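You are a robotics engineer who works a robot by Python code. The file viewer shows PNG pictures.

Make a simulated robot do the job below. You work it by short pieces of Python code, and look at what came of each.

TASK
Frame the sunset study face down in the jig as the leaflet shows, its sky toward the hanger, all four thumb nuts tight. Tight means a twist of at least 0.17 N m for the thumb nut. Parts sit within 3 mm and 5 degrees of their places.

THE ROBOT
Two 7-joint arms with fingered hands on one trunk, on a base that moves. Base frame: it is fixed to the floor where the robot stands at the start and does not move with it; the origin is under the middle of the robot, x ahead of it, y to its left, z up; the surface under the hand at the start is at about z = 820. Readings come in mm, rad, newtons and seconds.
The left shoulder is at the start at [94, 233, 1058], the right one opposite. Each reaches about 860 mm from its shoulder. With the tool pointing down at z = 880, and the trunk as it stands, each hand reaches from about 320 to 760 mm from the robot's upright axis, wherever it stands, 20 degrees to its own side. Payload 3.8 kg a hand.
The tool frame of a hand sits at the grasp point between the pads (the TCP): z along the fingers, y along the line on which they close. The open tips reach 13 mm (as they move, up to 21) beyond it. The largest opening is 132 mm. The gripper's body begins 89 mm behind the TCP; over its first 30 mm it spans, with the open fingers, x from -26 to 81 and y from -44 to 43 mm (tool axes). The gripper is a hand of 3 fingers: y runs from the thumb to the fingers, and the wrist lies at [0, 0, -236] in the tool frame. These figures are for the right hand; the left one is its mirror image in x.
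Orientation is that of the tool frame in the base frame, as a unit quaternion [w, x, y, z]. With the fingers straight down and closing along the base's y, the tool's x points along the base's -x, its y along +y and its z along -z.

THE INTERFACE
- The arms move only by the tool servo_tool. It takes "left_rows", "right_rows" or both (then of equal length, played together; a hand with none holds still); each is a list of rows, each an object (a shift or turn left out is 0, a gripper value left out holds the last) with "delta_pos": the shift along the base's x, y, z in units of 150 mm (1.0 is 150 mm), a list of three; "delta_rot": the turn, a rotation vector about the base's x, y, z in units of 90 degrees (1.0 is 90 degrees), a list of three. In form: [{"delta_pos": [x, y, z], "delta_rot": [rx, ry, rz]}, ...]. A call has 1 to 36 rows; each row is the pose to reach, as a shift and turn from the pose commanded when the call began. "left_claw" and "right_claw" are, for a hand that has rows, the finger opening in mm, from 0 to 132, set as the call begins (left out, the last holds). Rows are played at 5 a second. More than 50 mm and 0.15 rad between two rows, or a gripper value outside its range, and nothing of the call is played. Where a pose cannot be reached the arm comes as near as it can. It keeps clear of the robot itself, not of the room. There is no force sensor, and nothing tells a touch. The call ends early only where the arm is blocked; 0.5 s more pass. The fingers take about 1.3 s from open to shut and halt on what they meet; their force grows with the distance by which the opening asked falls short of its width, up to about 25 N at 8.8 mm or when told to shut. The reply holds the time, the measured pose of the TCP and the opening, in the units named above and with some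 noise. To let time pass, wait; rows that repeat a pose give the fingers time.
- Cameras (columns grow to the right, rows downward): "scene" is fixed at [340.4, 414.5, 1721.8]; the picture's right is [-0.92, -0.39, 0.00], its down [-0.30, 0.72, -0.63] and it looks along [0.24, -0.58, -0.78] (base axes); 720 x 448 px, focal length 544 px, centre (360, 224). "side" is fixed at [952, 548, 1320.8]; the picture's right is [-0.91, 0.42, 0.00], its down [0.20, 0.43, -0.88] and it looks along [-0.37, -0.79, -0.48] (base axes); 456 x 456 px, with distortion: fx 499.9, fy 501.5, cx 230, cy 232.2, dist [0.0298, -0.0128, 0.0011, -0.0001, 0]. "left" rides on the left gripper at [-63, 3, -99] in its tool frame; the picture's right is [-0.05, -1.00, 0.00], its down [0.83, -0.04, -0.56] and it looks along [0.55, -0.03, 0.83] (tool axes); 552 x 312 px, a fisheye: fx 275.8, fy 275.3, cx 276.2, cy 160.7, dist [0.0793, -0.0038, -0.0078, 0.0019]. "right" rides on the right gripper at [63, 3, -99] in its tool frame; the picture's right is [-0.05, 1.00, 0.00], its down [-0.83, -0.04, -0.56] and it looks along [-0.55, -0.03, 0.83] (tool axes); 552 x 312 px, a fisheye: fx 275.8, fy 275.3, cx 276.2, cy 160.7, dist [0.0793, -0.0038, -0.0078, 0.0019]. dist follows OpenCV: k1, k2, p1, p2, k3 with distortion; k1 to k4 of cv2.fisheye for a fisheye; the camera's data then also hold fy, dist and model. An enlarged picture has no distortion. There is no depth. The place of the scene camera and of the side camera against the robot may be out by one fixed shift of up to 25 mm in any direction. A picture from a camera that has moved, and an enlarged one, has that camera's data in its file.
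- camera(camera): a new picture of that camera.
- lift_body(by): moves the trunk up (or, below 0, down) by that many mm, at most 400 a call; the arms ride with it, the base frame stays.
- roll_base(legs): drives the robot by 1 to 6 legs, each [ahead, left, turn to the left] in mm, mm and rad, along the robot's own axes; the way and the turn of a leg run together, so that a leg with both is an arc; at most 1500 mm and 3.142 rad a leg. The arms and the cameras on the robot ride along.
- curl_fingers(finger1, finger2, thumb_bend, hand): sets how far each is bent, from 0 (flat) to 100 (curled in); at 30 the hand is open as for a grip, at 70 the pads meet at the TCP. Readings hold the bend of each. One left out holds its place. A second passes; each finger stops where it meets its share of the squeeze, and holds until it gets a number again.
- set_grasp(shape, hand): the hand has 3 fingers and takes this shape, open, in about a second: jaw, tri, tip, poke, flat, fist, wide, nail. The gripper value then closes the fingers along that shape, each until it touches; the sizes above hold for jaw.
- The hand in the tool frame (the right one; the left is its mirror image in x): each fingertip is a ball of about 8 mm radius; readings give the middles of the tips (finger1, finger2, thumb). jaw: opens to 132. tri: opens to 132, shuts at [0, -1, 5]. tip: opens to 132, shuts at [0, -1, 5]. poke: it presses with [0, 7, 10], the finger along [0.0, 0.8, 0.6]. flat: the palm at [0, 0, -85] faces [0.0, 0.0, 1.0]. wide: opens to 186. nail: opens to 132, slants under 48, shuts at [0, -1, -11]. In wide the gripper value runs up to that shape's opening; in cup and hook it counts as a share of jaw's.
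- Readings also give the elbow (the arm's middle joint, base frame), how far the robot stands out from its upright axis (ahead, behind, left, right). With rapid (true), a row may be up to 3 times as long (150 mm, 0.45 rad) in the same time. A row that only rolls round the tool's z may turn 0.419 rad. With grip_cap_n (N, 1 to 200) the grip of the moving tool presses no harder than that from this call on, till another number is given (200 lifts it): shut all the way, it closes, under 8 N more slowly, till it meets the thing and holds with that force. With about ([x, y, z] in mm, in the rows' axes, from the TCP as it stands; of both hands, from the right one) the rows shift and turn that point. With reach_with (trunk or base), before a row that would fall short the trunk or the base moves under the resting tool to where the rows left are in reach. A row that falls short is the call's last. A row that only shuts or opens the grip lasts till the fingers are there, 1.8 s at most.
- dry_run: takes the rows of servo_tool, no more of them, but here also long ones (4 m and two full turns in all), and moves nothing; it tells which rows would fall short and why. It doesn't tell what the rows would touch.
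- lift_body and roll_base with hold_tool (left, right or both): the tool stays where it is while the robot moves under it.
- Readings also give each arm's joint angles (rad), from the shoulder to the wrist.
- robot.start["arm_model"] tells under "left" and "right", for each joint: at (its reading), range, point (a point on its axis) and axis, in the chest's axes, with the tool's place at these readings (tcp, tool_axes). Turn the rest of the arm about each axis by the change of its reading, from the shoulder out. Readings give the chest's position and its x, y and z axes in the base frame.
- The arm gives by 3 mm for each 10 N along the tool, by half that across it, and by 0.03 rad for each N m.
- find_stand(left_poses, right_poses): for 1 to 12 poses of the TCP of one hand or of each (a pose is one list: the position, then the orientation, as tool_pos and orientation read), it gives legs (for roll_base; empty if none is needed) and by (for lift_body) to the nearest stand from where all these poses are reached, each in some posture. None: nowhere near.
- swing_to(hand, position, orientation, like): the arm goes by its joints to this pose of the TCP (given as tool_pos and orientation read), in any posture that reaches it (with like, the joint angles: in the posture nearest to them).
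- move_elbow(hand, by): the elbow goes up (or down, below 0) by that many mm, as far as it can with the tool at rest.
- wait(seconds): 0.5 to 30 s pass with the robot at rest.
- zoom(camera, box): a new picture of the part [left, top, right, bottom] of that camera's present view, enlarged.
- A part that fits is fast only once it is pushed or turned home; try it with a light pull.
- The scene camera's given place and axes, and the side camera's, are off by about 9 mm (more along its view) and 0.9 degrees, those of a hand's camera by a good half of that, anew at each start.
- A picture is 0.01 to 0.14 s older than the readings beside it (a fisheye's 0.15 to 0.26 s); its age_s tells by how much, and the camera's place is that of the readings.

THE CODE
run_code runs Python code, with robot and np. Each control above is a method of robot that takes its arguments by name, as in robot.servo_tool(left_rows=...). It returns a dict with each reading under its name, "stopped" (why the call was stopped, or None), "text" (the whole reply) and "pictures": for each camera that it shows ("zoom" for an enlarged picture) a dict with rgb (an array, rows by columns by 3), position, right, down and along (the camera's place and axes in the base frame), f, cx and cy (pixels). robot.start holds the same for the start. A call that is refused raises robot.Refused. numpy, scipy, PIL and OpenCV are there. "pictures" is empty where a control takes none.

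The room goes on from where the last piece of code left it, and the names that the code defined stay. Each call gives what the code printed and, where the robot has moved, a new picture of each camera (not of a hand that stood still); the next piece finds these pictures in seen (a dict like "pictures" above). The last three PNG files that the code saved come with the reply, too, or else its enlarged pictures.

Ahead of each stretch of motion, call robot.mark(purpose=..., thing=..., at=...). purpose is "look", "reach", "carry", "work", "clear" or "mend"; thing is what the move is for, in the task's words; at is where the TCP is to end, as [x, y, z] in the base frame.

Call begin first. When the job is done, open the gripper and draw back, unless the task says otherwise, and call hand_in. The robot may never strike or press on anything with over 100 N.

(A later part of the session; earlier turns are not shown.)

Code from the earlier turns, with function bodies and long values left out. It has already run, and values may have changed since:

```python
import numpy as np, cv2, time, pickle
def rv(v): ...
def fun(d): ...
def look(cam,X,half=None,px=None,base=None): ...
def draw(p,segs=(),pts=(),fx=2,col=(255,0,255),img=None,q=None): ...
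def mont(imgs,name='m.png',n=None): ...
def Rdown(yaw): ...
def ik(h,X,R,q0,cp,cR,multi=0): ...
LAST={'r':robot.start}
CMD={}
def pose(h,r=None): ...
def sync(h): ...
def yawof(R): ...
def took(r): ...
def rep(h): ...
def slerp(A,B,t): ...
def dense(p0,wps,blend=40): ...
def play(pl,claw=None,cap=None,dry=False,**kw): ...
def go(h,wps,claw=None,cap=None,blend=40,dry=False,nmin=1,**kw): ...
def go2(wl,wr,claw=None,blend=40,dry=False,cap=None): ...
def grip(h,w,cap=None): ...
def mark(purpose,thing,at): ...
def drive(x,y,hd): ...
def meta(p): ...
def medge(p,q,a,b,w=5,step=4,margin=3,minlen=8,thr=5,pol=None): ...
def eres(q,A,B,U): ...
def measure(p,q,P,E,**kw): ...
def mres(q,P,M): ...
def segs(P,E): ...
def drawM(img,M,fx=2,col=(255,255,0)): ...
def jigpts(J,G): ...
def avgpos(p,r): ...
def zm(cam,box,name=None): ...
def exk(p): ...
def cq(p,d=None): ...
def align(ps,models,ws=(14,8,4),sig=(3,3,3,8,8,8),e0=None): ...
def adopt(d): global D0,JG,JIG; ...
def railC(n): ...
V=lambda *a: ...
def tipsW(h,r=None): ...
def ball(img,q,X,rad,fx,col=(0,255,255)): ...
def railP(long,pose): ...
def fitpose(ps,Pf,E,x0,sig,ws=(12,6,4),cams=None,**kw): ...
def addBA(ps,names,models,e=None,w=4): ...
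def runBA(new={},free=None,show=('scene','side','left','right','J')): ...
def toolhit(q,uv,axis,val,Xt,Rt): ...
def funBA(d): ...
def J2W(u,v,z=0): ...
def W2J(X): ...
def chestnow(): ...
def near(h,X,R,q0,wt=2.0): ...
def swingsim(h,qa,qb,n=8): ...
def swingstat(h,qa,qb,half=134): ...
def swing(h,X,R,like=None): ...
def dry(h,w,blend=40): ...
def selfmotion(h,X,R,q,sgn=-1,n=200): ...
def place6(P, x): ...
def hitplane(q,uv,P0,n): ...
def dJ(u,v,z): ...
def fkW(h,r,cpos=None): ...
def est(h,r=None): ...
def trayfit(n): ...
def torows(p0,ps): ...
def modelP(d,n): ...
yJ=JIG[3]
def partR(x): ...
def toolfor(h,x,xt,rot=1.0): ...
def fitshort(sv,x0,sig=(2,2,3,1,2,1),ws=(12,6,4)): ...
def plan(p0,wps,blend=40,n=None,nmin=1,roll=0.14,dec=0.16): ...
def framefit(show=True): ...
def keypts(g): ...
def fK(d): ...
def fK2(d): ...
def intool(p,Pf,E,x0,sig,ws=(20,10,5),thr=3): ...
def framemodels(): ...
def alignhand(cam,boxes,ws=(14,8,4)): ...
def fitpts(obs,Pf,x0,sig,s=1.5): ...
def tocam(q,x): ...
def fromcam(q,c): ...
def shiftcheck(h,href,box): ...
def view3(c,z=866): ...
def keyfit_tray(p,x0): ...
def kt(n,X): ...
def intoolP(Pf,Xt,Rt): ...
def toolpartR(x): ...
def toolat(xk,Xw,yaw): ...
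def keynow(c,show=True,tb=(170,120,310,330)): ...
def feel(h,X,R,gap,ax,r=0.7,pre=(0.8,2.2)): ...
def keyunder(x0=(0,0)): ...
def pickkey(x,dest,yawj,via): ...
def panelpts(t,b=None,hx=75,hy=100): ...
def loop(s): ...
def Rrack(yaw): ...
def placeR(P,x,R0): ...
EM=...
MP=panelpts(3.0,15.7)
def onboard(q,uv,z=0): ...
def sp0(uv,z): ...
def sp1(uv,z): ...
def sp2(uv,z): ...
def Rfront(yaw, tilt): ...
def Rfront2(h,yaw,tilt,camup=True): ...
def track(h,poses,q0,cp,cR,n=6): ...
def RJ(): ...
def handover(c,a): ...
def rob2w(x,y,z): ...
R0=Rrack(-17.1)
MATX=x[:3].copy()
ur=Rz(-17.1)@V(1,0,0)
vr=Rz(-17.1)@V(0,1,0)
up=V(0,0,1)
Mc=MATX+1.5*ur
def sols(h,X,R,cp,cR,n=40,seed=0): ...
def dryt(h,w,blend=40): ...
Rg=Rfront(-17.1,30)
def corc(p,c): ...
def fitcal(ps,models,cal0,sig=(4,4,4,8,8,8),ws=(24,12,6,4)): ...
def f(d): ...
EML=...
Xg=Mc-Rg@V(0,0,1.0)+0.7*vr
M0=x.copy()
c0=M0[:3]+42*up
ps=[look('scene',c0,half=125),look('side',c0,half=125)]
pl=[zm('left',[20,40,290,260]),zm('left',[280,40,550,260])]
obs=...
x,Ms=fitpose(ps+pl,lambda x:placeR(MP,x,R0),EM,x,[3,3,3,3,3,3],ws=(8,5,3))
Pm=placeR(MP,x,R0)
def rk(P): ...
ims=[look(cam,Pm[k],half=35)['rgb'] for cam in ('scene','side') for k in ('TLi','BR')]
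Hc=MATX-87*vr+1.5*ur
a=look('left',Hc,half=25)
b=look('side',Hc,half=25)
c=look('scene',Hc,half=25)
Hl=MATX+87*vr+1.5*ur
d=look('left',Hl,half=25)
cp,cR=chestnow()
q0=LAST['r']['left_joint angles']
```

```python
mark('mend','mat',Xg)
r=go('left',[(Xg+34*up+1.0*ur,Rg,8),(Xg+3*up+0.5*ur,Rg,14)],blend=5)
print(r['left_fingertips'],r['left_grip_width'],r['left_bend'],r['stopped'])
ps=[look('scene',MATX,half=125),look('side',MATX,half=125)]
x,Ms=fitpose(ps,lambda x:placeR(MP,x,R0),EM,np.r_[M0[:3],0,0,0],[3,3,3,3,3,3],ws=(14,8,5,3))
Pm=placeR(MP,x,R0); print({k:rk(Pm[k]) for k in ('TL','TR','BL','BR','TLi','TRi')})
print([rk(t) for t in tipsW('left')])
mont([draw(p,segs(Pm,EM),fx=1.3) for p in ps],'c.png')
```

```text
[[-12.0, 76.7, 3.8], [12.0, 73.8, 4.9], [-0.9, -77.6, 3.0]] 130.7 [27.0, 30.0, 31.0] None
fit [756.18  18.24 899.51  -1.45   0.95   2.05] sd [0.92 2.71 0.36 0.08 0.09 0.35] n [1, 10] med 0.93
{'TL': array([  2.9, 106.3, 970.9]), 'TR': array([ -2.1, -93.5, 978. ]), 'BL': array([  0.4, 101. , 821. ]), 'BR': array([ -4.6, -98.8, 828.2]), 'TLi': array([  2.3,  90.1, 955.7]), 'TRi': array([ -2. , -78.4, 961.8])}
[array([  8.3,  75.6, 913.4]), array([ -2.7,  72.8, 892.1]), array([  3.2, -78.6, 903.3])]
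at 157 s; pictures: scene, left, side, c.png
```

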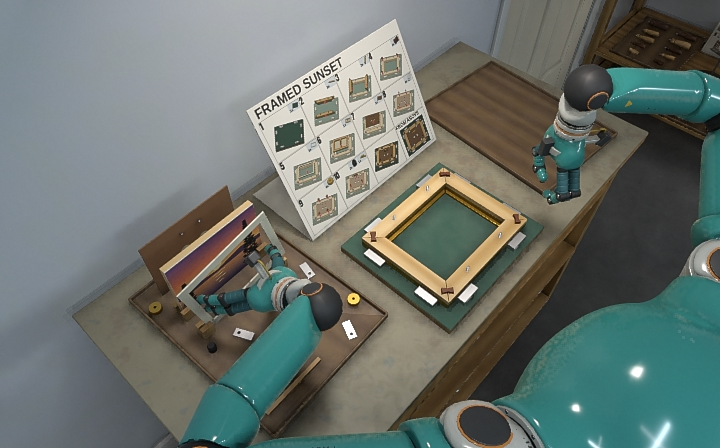

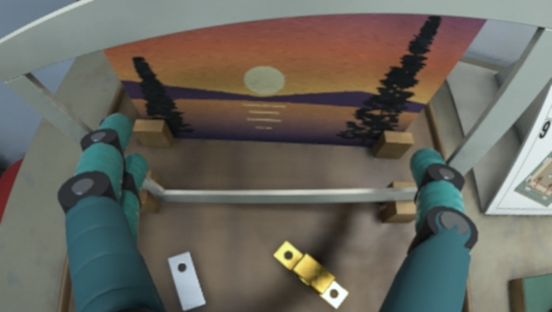

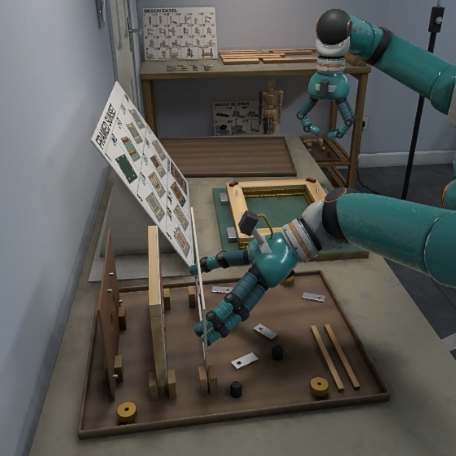

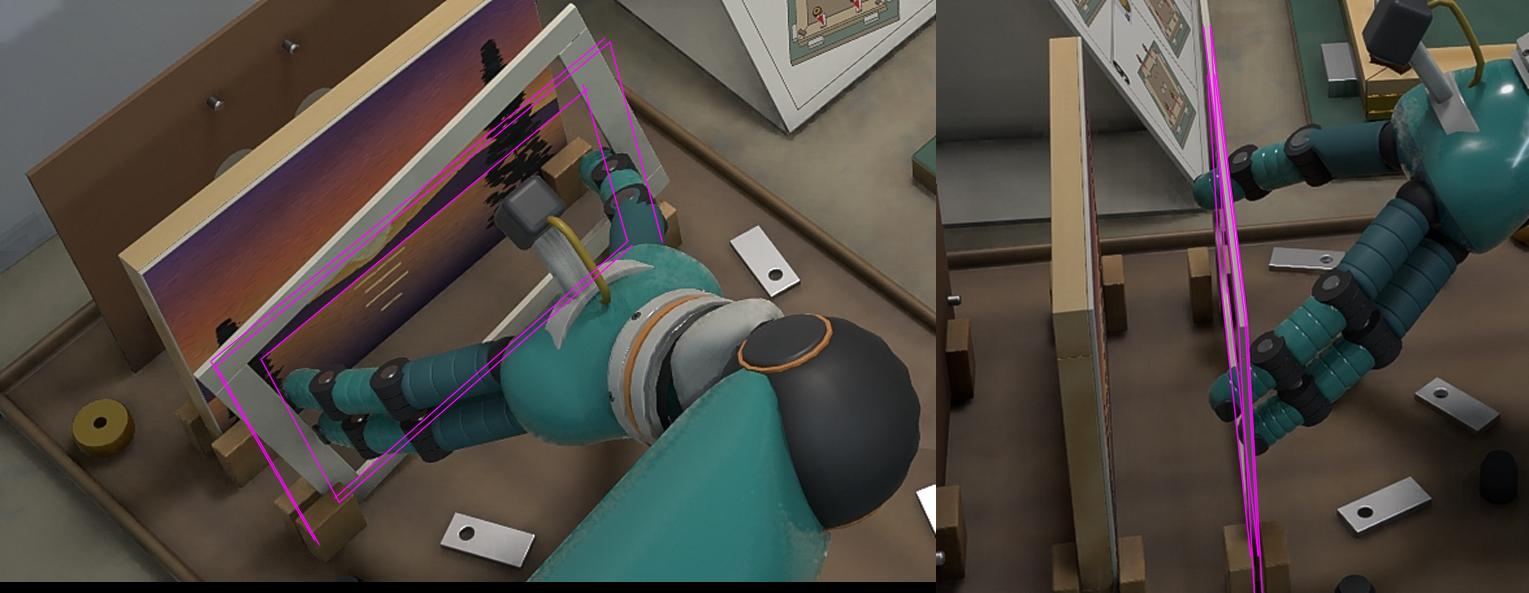

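```python
obs=[(cq(ps[0]),1.3,(0,0),{'TL':(196,381),'TR':(574,7),'TRi':(558,54),'TLi':(249,365),'BR':(668,186)})]
x=fitpts(obs,lambda x:placeR(MP,x,R0),np.r_[755.7,14,914,0,0,10],[2,10,10,2,2,10])
ps=[look('scene',x[:3],half=130),look('side',x[:3],half=130)]
pl=[zm('left',[0,0,290,260]),zm('left',[262,0,552,260])]
EMA=EM+[('BR','BL'),('TRi','BRi'),('TLib','BLib')]
x,Ms=fitpose(ps+pl,lambda x:placeR(MP,x,R0),EM,x,[3,3,3,3,3,3],ws=(8,5,3))
x,Ms=fitpose(ps,lambda x:placeR(MP,x,R0),EM,x,[3,3,3,3,3,3],ws=(4,3))
Pm=placeR(MP,x,R0); print({k:rk(Pm[k]) for k in ('TL','TR','BL','BR','TLi','TRi')})
mont([draw(p,segs(Pm,EM),fx=1.3) for p in ps],'c.png')
mont([draw(p,segs(Pm,EM),fx=1.4) for p in pl],'b.png')
T=tipsW('left')
a=look('left',Hc,half=25); b=look('side',Hc,half=25); 
mont([a['rgb'],b['rgb'],look('side',T[:2].mean(0),half=30)['rgb'],look('scene',T[:2].mean(0),half=30)['rgb'],look('scene',T[2],half=30)['rgb']],'a.png',n=3)
```

```text
fit [755.66  17.89 917.67  -0.23   1.66  10.22] sd [1.16 1.33 2.33 0.32 0.39 0.3 ] res [ 2. -1.  0. -0. -0.  1. -2.  1.  0. -0.]
fit [757.25  15.23 917.34   0.94   0.63  10.32] sd [0.08 0.2  0.06 0.07 0.07 0.05] n [5, 10, 6, 6] med 0.55
fit [756.19  11.55 917.4    0.57   0.13  10.07] sd [0.47 1.42 0.37 0.06 0.07 0.18] n [5, 10] med 0.15
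{'TL': array([  0.2, 108.9, 973.8]), 'TR': array([   2.2,  -88. , 1008.7]), 'BL': array([ -0. ,  82.7, 826.1]), 'BR': array([   2. , -114.2,  861. ]), 'TLi': array([  0.3,  90.7, 961. ]), 'TRi': array([  2.1, -75.3, 990.5])}
at 157 s; pictures: c.png, b.png, a.png
```

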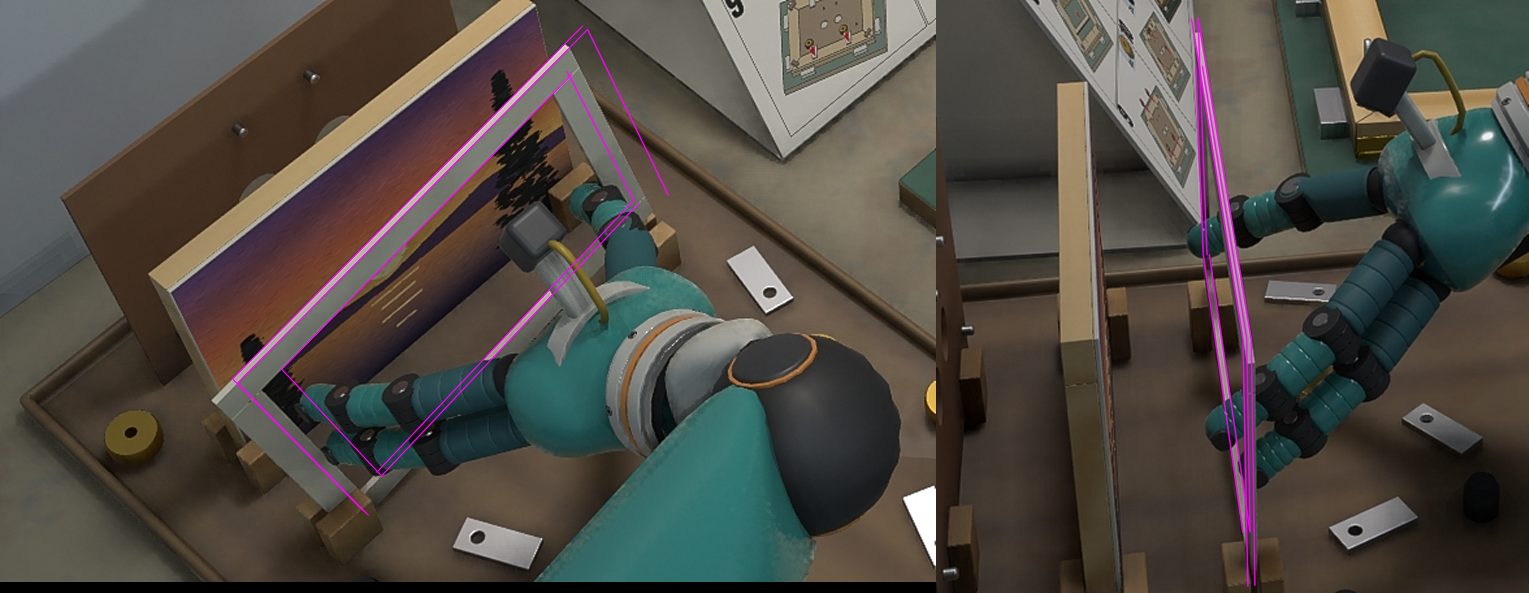

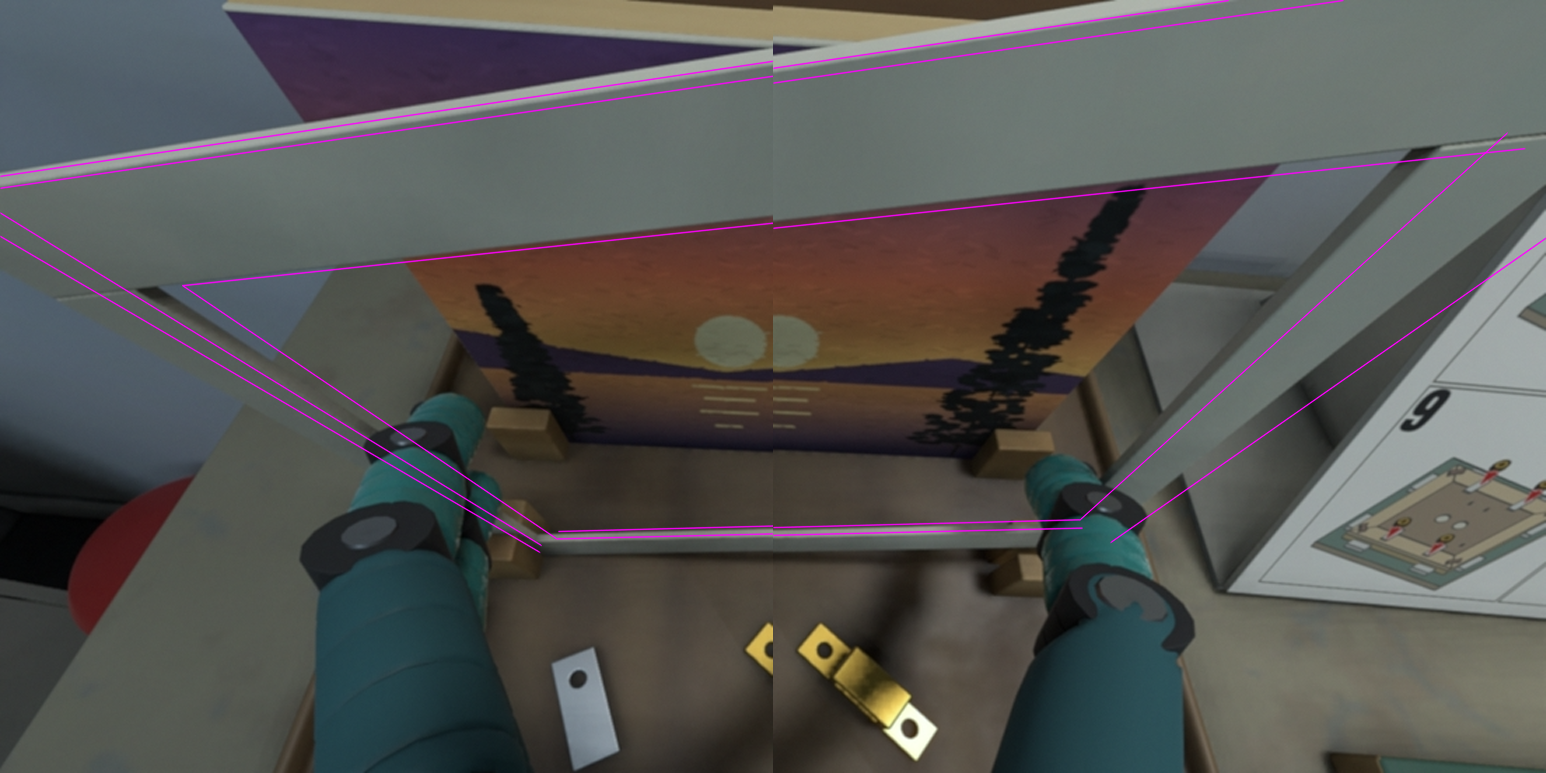

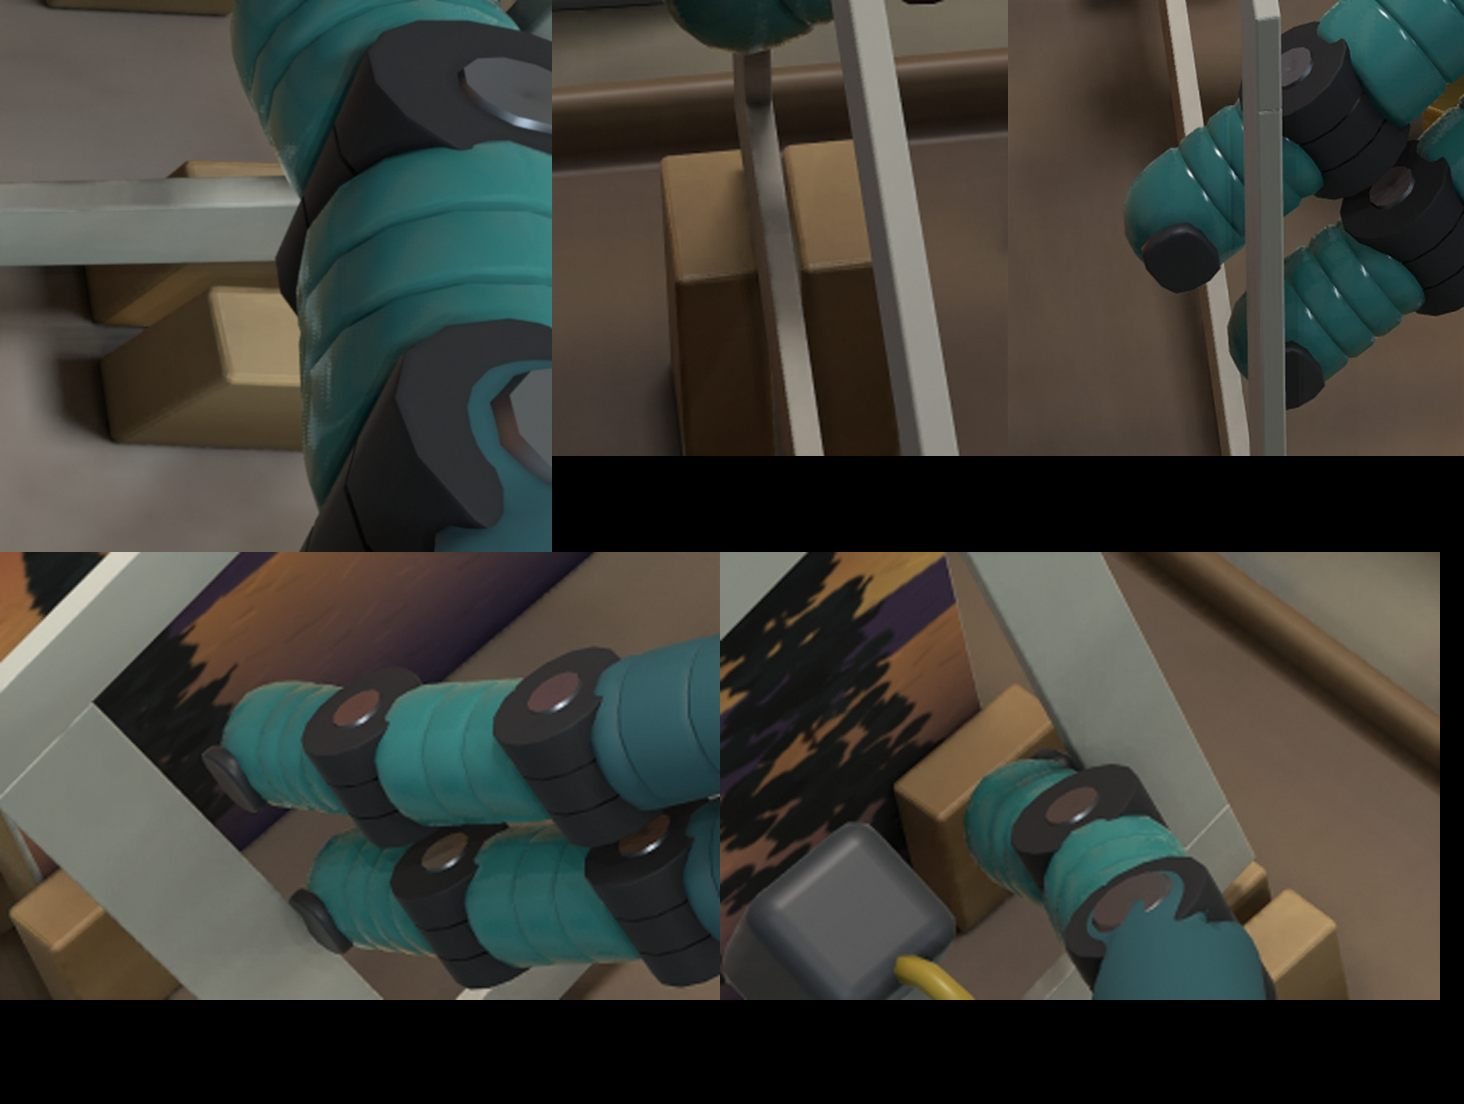

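```python
r=grip('left',100)
print(r['left_fingertips'],r['left_grip_width'],r['left_bend'],r['stopped'])
ps=[look('scene',MATX+10*up,half=130),look('side',MATX+10*up,half=130)]
mont([draw(p,fx=1.3) for p in ps],'c.png')
```

```text
[[-12.8, 60.5, 4.9], [12.3, 65.8, 5.5], [0.7, -60.0, 3.3]] 113.2 [38.0, 35.0, 36.0] None
at 158 s; pictures: scene, left, side, c.png
```

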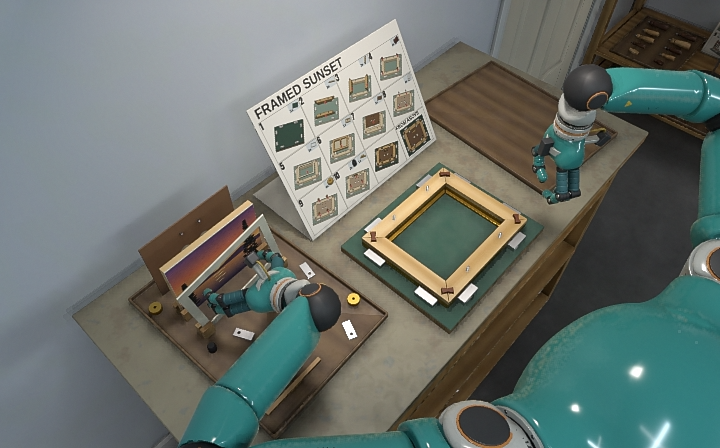

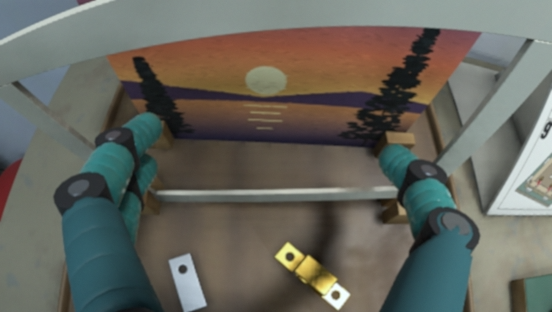

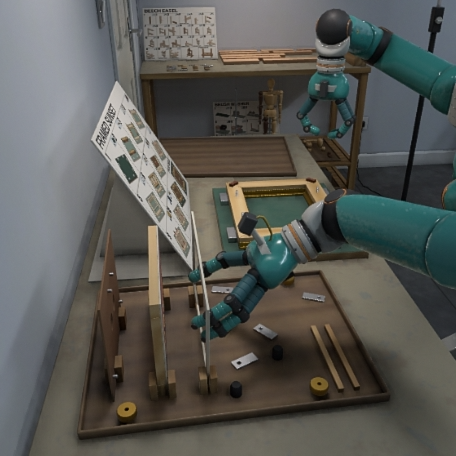

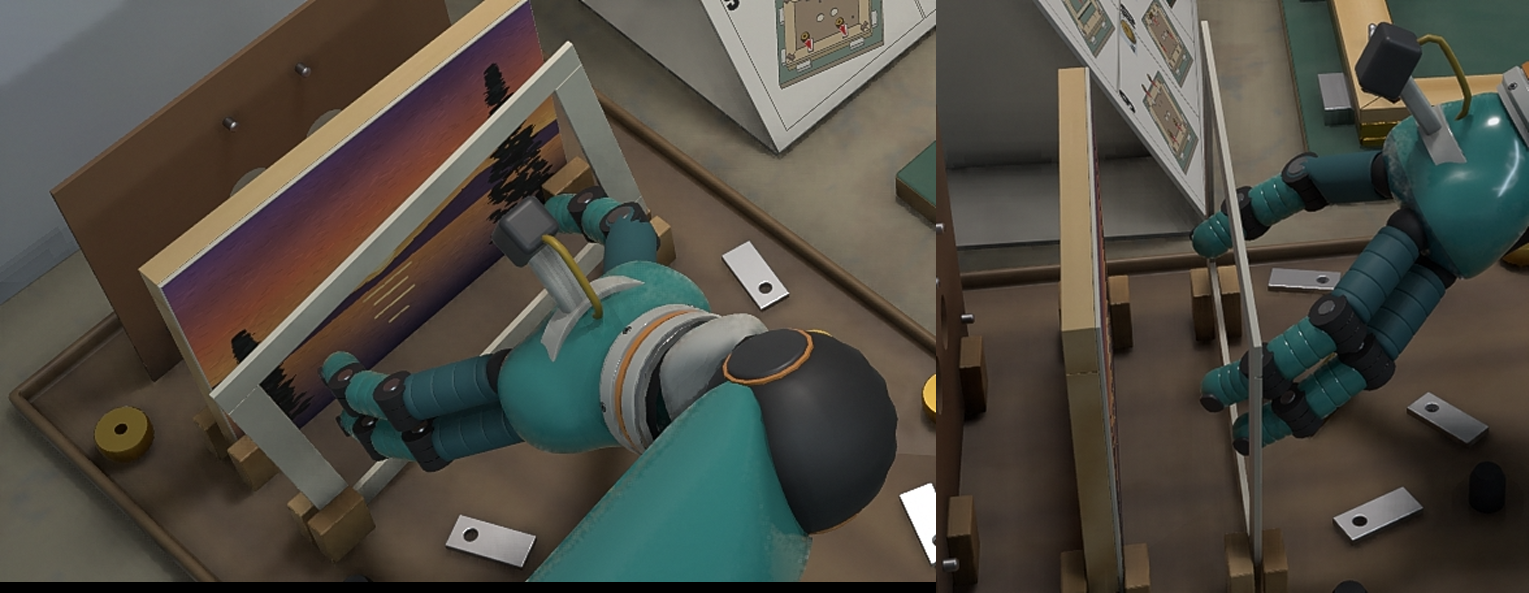

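```python
rr=robot.camera(camera='left'); print({k:rr.get(k) for k in ('left_fingertips','left_grip_width','left_bend')})
obs=[(cq(ps[0]),1.3,(0,0),{'TL':(214,398),'TR':(572,46),'TRi':(557,90),'TLi':(262,385)}),(cq(ps[1]),1.3,(-936,0),{'TR':(1209,21),'TL':(1262,348)})]
x=fitpts(obs,lambda x:placeR(MP,x,R0),np.r_[755.7,14,914,0,0,10],[3,10,10,3,3,10])
x,Ms=fitpose(ps,lambda x:placeR(MP,x,R0),EM,x,[3,3,3,3,3,3],ws=(5,3))
Pm=placeR(MP,x,R0); print({k:rk(Pm[k]) for k in ('TL','TR','BL','BR','TLi','TRi')})
mont([draw(p,segs(Pm,EM),fx=1.3) for p in ps],'c.png')
mont([look('left',Hc,half=25)['rgb'],look('side',Hc,half=25)['rgb'],look('side',Hl,half=25)['rgb'],look('scene',Hc,half=30)['rgb'],look('scene',Hl,half=30)['rgb']],'a.png',n=3)
```

```text
{'left_fingertips': None, 'left_grip_width': None, 'left_bend': None}
fit [756.32  21.29 913.37   0.22   0.68   9.24] sd [1.86 0.8  0.54 0.22 1.56 0.27] res [ 1.  1.  1. -1.  0.  0. -2.  1. -1. -0. -1. -0.]
fit [756.54  21.83 913.88   0.31   0.71   9.05] sd [0.1  0.12 0.23 0.06 0.08 0.11] n [9, 9] med 0.32
{'TL': array([ -1.3, 117.8, 972.2]), 'TR': array([  -0. ,  -79.7, 1003.7]), 'BL': array([ -3.1,  94.2, 824.1]), 'BR': array([  -1.8, -103.3,  855.5]), 'TLi': array([ -1.4,  99.9, 959.2]), 'TRi': array([ -0.3, -66.6, 985.7])}
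at 158 s; pictures: c.png, a.png
```

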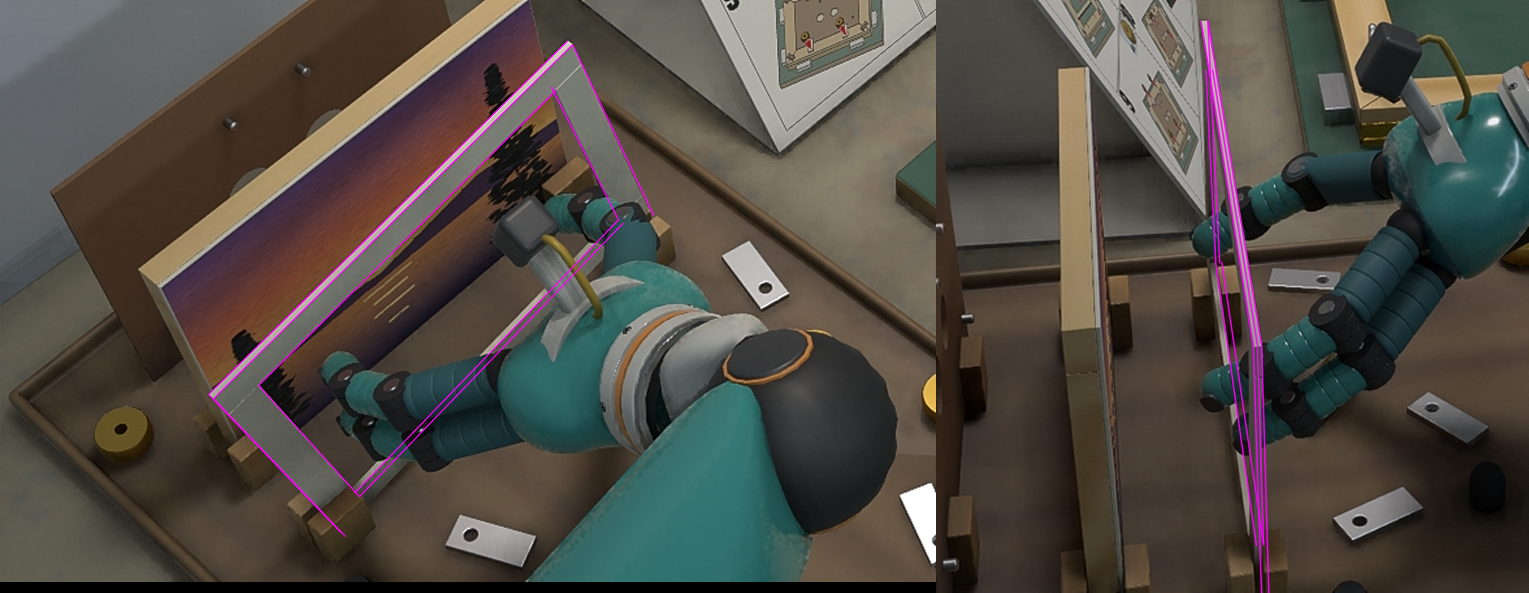

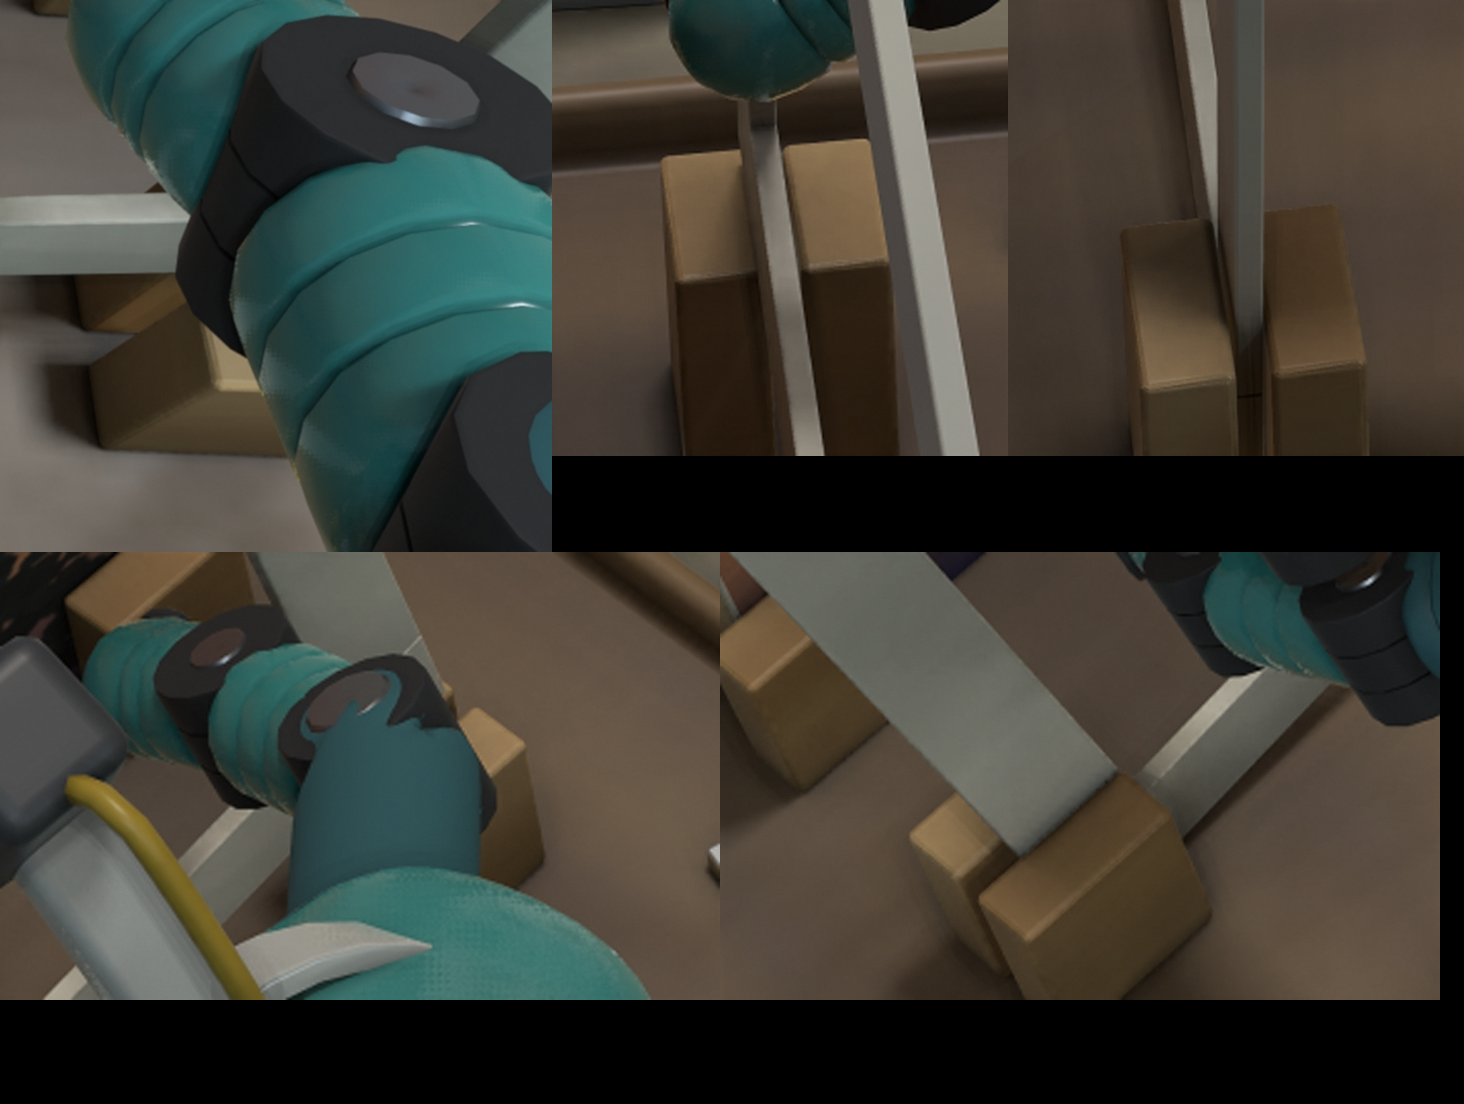

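```python
pl=[zm('left',[0,0,290,260]),zm('left',[262,0,552,260])]
x0=x.copy(); x0[4]=-0.5; x0[:3]+=1.0*ur
x,Ms=fitpose(ps,lambda x:placeR(MP,x,R0),EM,x0,[3,3,3,3,3,3],ws=(5,3))
x2,Ms=fitpose(ps+pl,lambda x:placeR(MP,x,R0),EML,x,[3,3,3,3,3,3],ws=(8,5,3))
Pm=placeR(MP,x,R0); print({k:rk(Pm[k]) for k in ('TL','TR','BL','BR','TLi','TRi')})
mont([draw(p,segs(Pm,EM),fx=1.3) for p in ps],'c.png')
mont([draw(p,segs(Pm,EML),fx=1.4) for p in pl],'b.png')
Rm=R0@rv(np.radians(x[3:6])); M1=x.copy()
dRm=Rm@R0.T
Rg2=dRm@Rfront(-17.1,25); Mc2=x[:3]+Rm@V(0,0,-1.5)
Xg2=Mc2-Rg2@V(0,0,-4.0)
print(rk(Xg2),rk(CMD['left'][0]))
for t in ([-12,77,3.8],[12,77,3.8],[0,-76,4]): print(np.round(Rm.T@(Xg2+Rg2@V(*t)-Mc2),1))
Rp=Rfront(yJ,115)
print(dryt('left',[(Xg2,Rg2),(Xg2+42*up,Rg2),(J2W(140,320,965),Rfront(-18,55)),(J2W(0,0,900),Rp),(J2W(0,0,855),Rp)]))
```

```text
fit [758.03  21.21 913.85   0.49  -0.54   9.02] sd [0.08 0.12 0.19 0.05 0.06 0.1 ] n [10, 10] med 0.12
fit [758.04  21.07 913.18   0.54  -0.49   9.3 ] sd [0.06 0.11 0.05 0.05 0.06 0.05] n [11, 11, 5, 8] med 0.47
{'TL': array([ -1.5, 117.6, 972.2]), 'TR': array([   0.1,  -79.9, 1003.6]), 'BL': array([  0. ,  94.1, 824.1]), 'BR': array([   1.6, -103.4,  855.5]), 'TLi': array([ -1.2,  99.7, 959.2]), 'TRi': array([  0.1, -66.8, 985.6])}
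[  5.2   6.9 912.2] [  1.1   0.7 902.6]
[  7.6  77.  -12.1]
[-14.2  77.   -2. ]
[ -3.4 -76.   -7.3]
every row is in reach
at 158 s; pictures: scene, left, side, c.png, b.png
```

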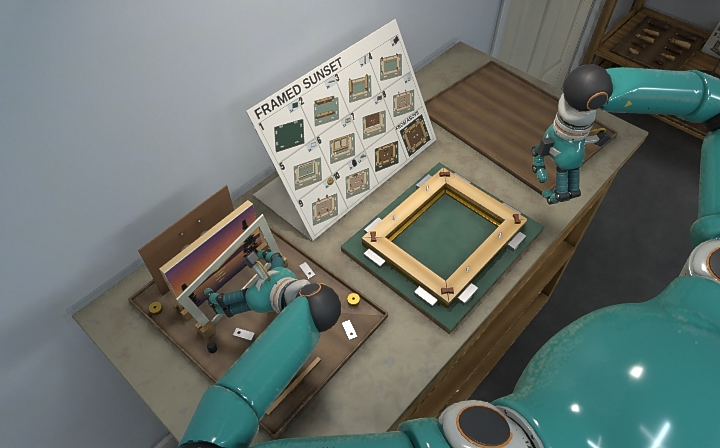

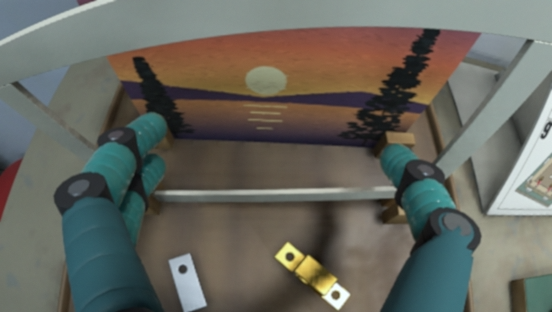

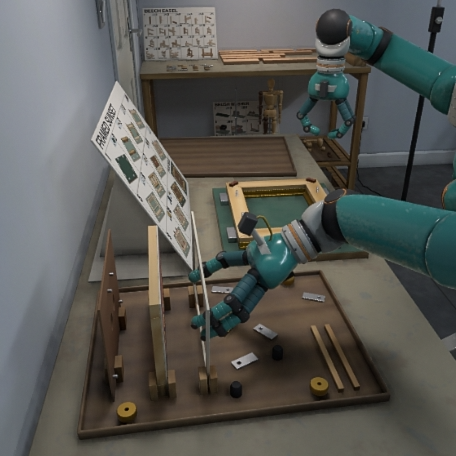

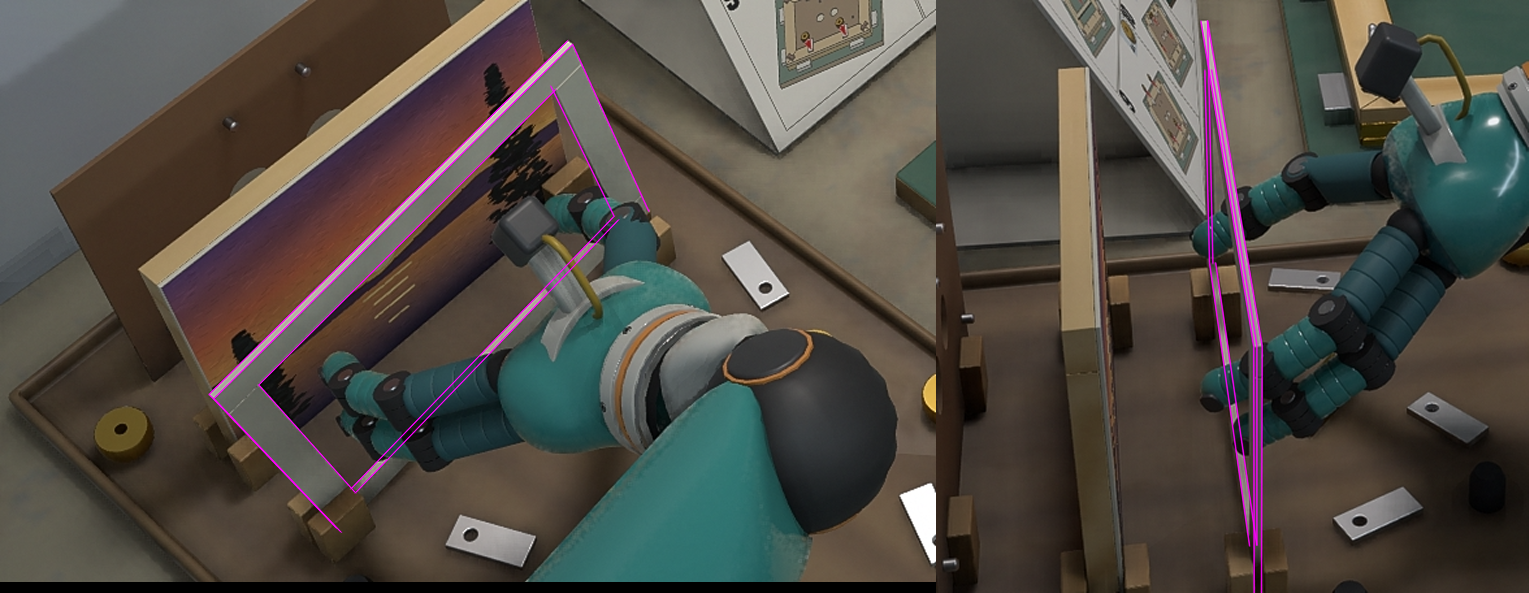

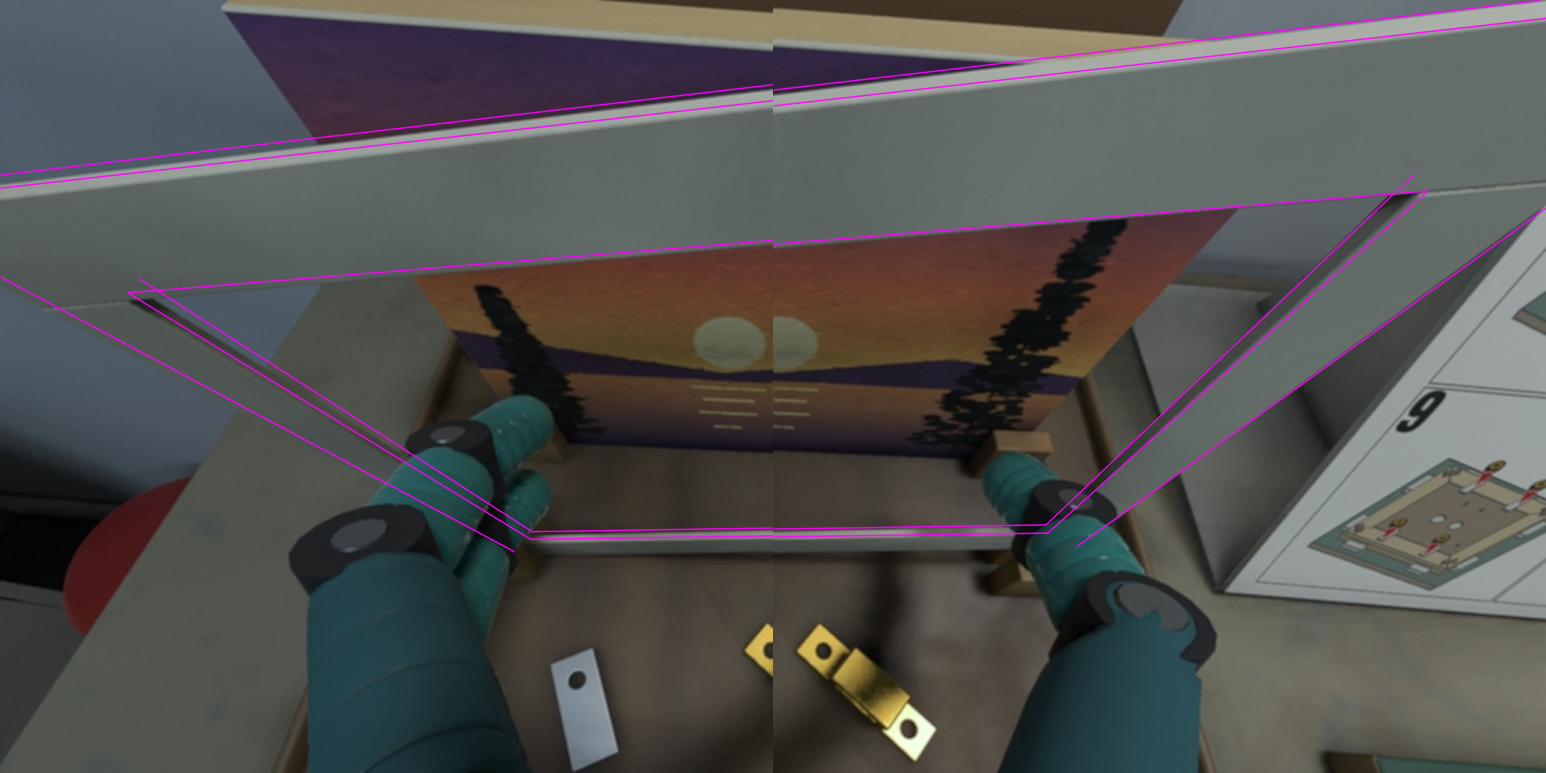

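```python
mark('mend','mat',Xg2)
r=go('left',[(Xg2,Rg2)],nmin=3,claw=122,cap=200)
print(r['left_fingertips'],r['left_grip_width'],r['left_bend'],r['stopped'],r['left_joint angles'])
r=grip('left',145)
print(r['left_fingertips'],r['left_grip_width'],r['left_bend'],r['stopped'])
def matfit(x0,ws=(10,6,3),half=130,Rb=None):
    Rb=R0 if Rb is None else Rb
    ps=[look('scene',x0[:3],half=half),look('side',x0[:3],half=half)]
    x,Ms=fitpose(ps,lambda x:placeR(MP,x,Rb),EM,x0,[3,3,3,3,3,3],ws=ws)
    Pm=placeR(MP,x,Rb); mont([draw(p,segs(Pm,EM),fx=1.3) for p in ps],'c.png'); return x,Pm,ps
x,Pm,ps=matfit(M1); print({k:rk(Pm[k]) for k in ('TL','TR','BL','BR')})
Rm=R0@rv(np.radians(x[3:6])); print([np.round(Rm.T@(t-x[:3])+V(0,0,1.5),1) for t in tipsW('left')])
T=tipsW('left')
mont([look('side',T[:2].mean(0),half=30)['rgb'],look('scene',T[:2].mean(0),half=30)['rgb'],look('scene',T[2],half=30)['rgb']],'a.png',n=3)
```

```text
[[-11.9, 69.5, 4.7], [12.9, 68.9, 4.9], [-0.3, -69.7, 4.0]] 120.7 [33.0, 33.0, 34.0] None [1.663, 1.766, -1.356, 2.353, -2.833, 1.168, 0.365]
[[-12.0, 81.2, 0.5], [11.9, 79.1, 2.3], [0.5, -73.1, 3.9]] 141.8 [24.0, 25.0, 31.0] None
fit [759.49  24.14 913.55   1.26  -0.73   8.89] sd [0.08 0.12 0.2  0.06 0.06 0.1 ] n [10, 10] med 0.17
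{'TL': array([ -2.6, 120.7, 972.2]), 'TR': array([   1.6,  -76.9, 1003.1]), 'BL': array([ -0.4,  97.6, 824. ]), 'BR': array([   3.7, -100. ,  854.9])}
[array([  6.9,  77.6, -10.5]), array([-15.5,  75.4,  -2. ]), array([ -4.4, -76.7,  -5.6])]
at 165 s; pictures: scene, left, side, c.png, a.png
```

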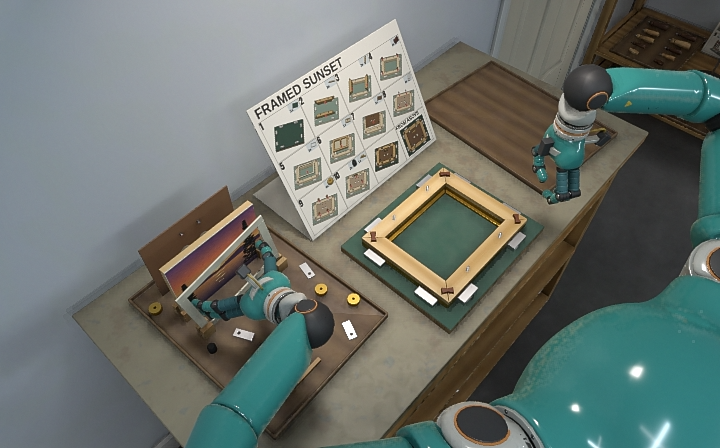

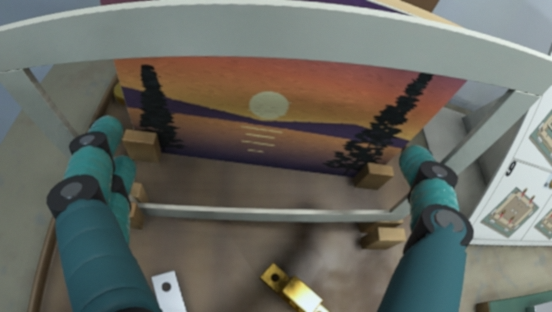

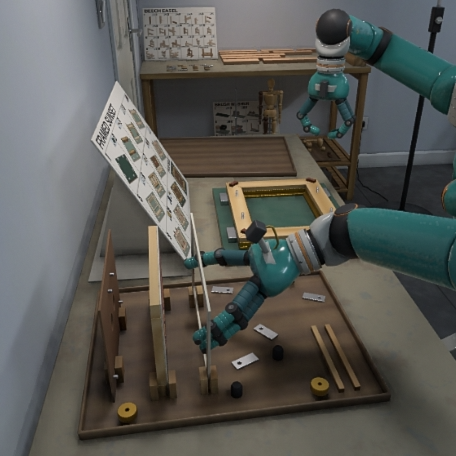

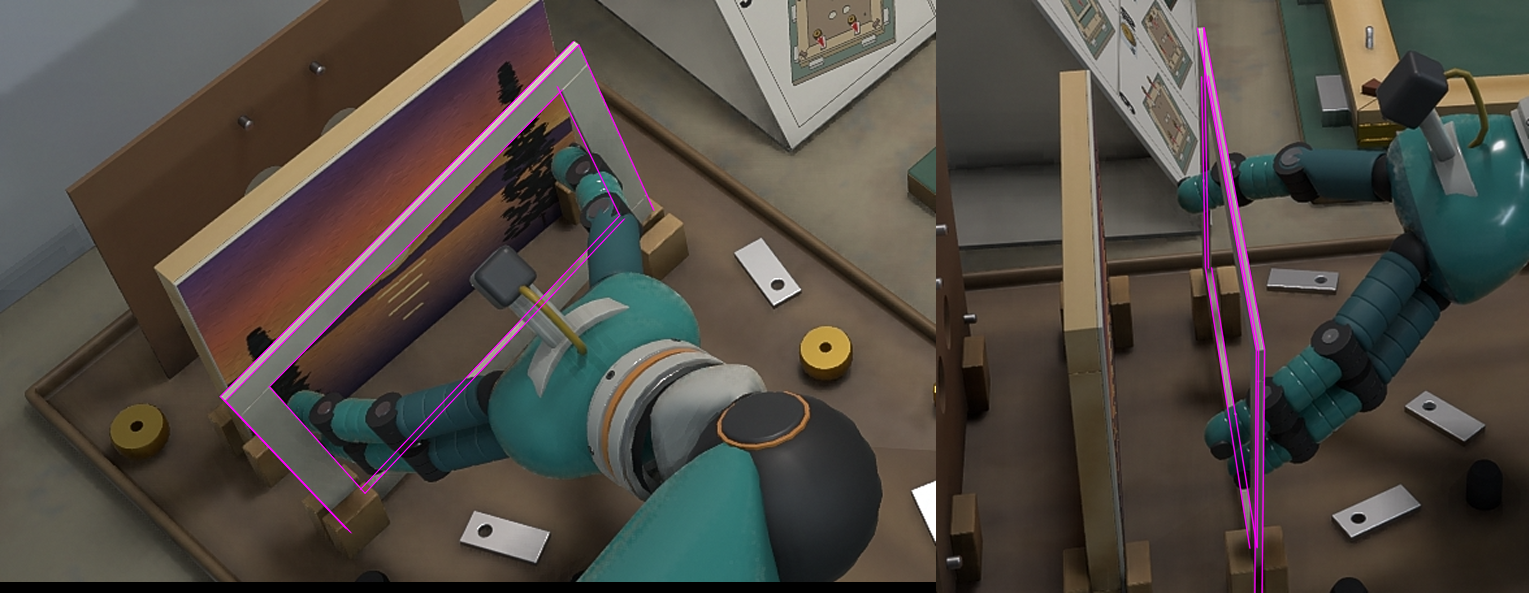

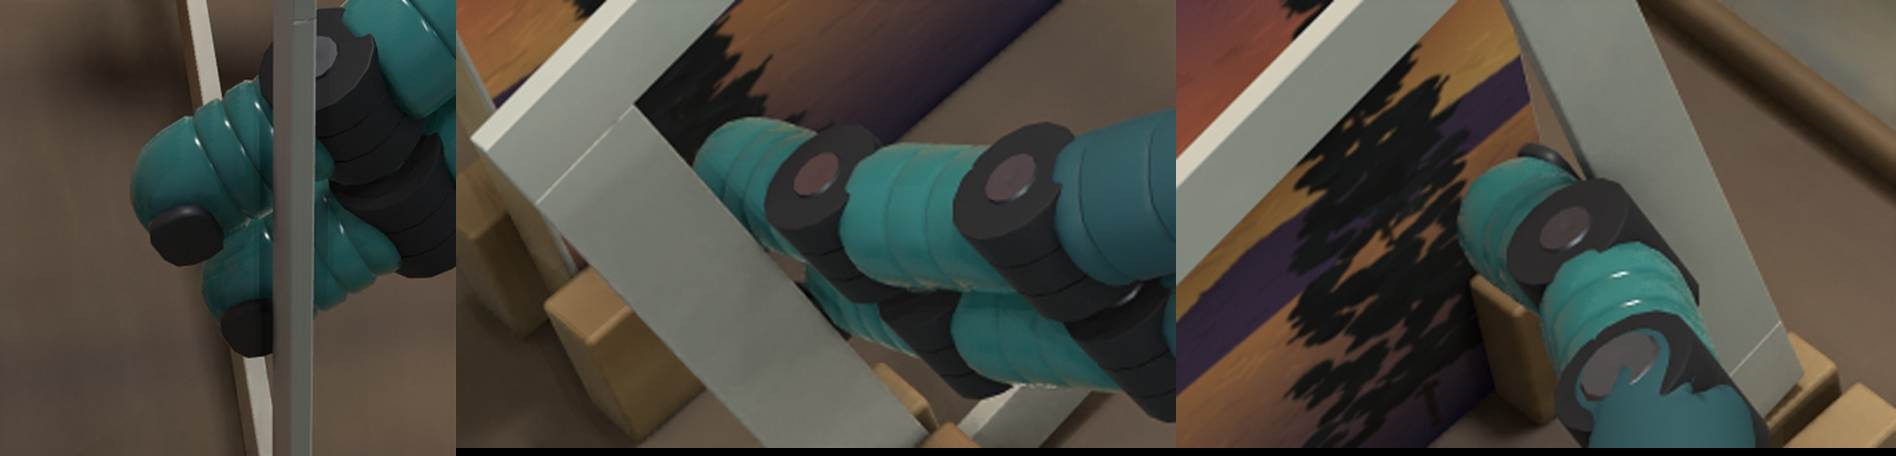

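```python
M2=x.copy()
mark('carry','mat',J2W(0,0,855))
r=go('left',[(Xg2+12*up,Rg2)],nmin=3)
print(r['left_fingertips'],r['left_grip_width'],r['left_bend'],r['stopped'],r['left_joint angles'])
x0=M2.copy(); x0[2]+=12
x,Pm,ps=matfit(x0,ws=(14,8,5,3)); print({k:rk(Pm[k]) for k in ('TL','TR','BL','BR')})
Rm=R0@rv(np.radians(x[3:6])); print([np.round(Rm.T@(t-x[:3])+V(0,0,1.5),1) for t in tipsW('left')])
```

```text
[[-12.5, 81.9, 0.3], [12.0, 79.9, 1.6], [-0.8, -72.9, 3.6]] 136.3 [23.0, 25.0, 31.0] None [1.677, 1.787, -1.337, 2.36, -2.796, 1.152, 0.344]
fit [759.06  26.62 923.6    1.49  -1.06   8.68] sd [0.08 0.12 0.19 0.05 0.06 0.1 ] n [10, 10] med 0.12
{'TL': array([ -4.6, 122.7, 982.6]), 'TR': array([   0.3,  -74.9, 1012.8]), 'BL': array([ -1.5, 100.1, 834.4]), 'BR': array([  3.4, -97.5, 864.6])}
[array([  8. ,  76.6, -11.2]), array([-14.6,  74.5,  -1.8]), array([ -2. , -78.3,  -6. ])]
at 167 s; pictures: scene, left, side, c.png
```

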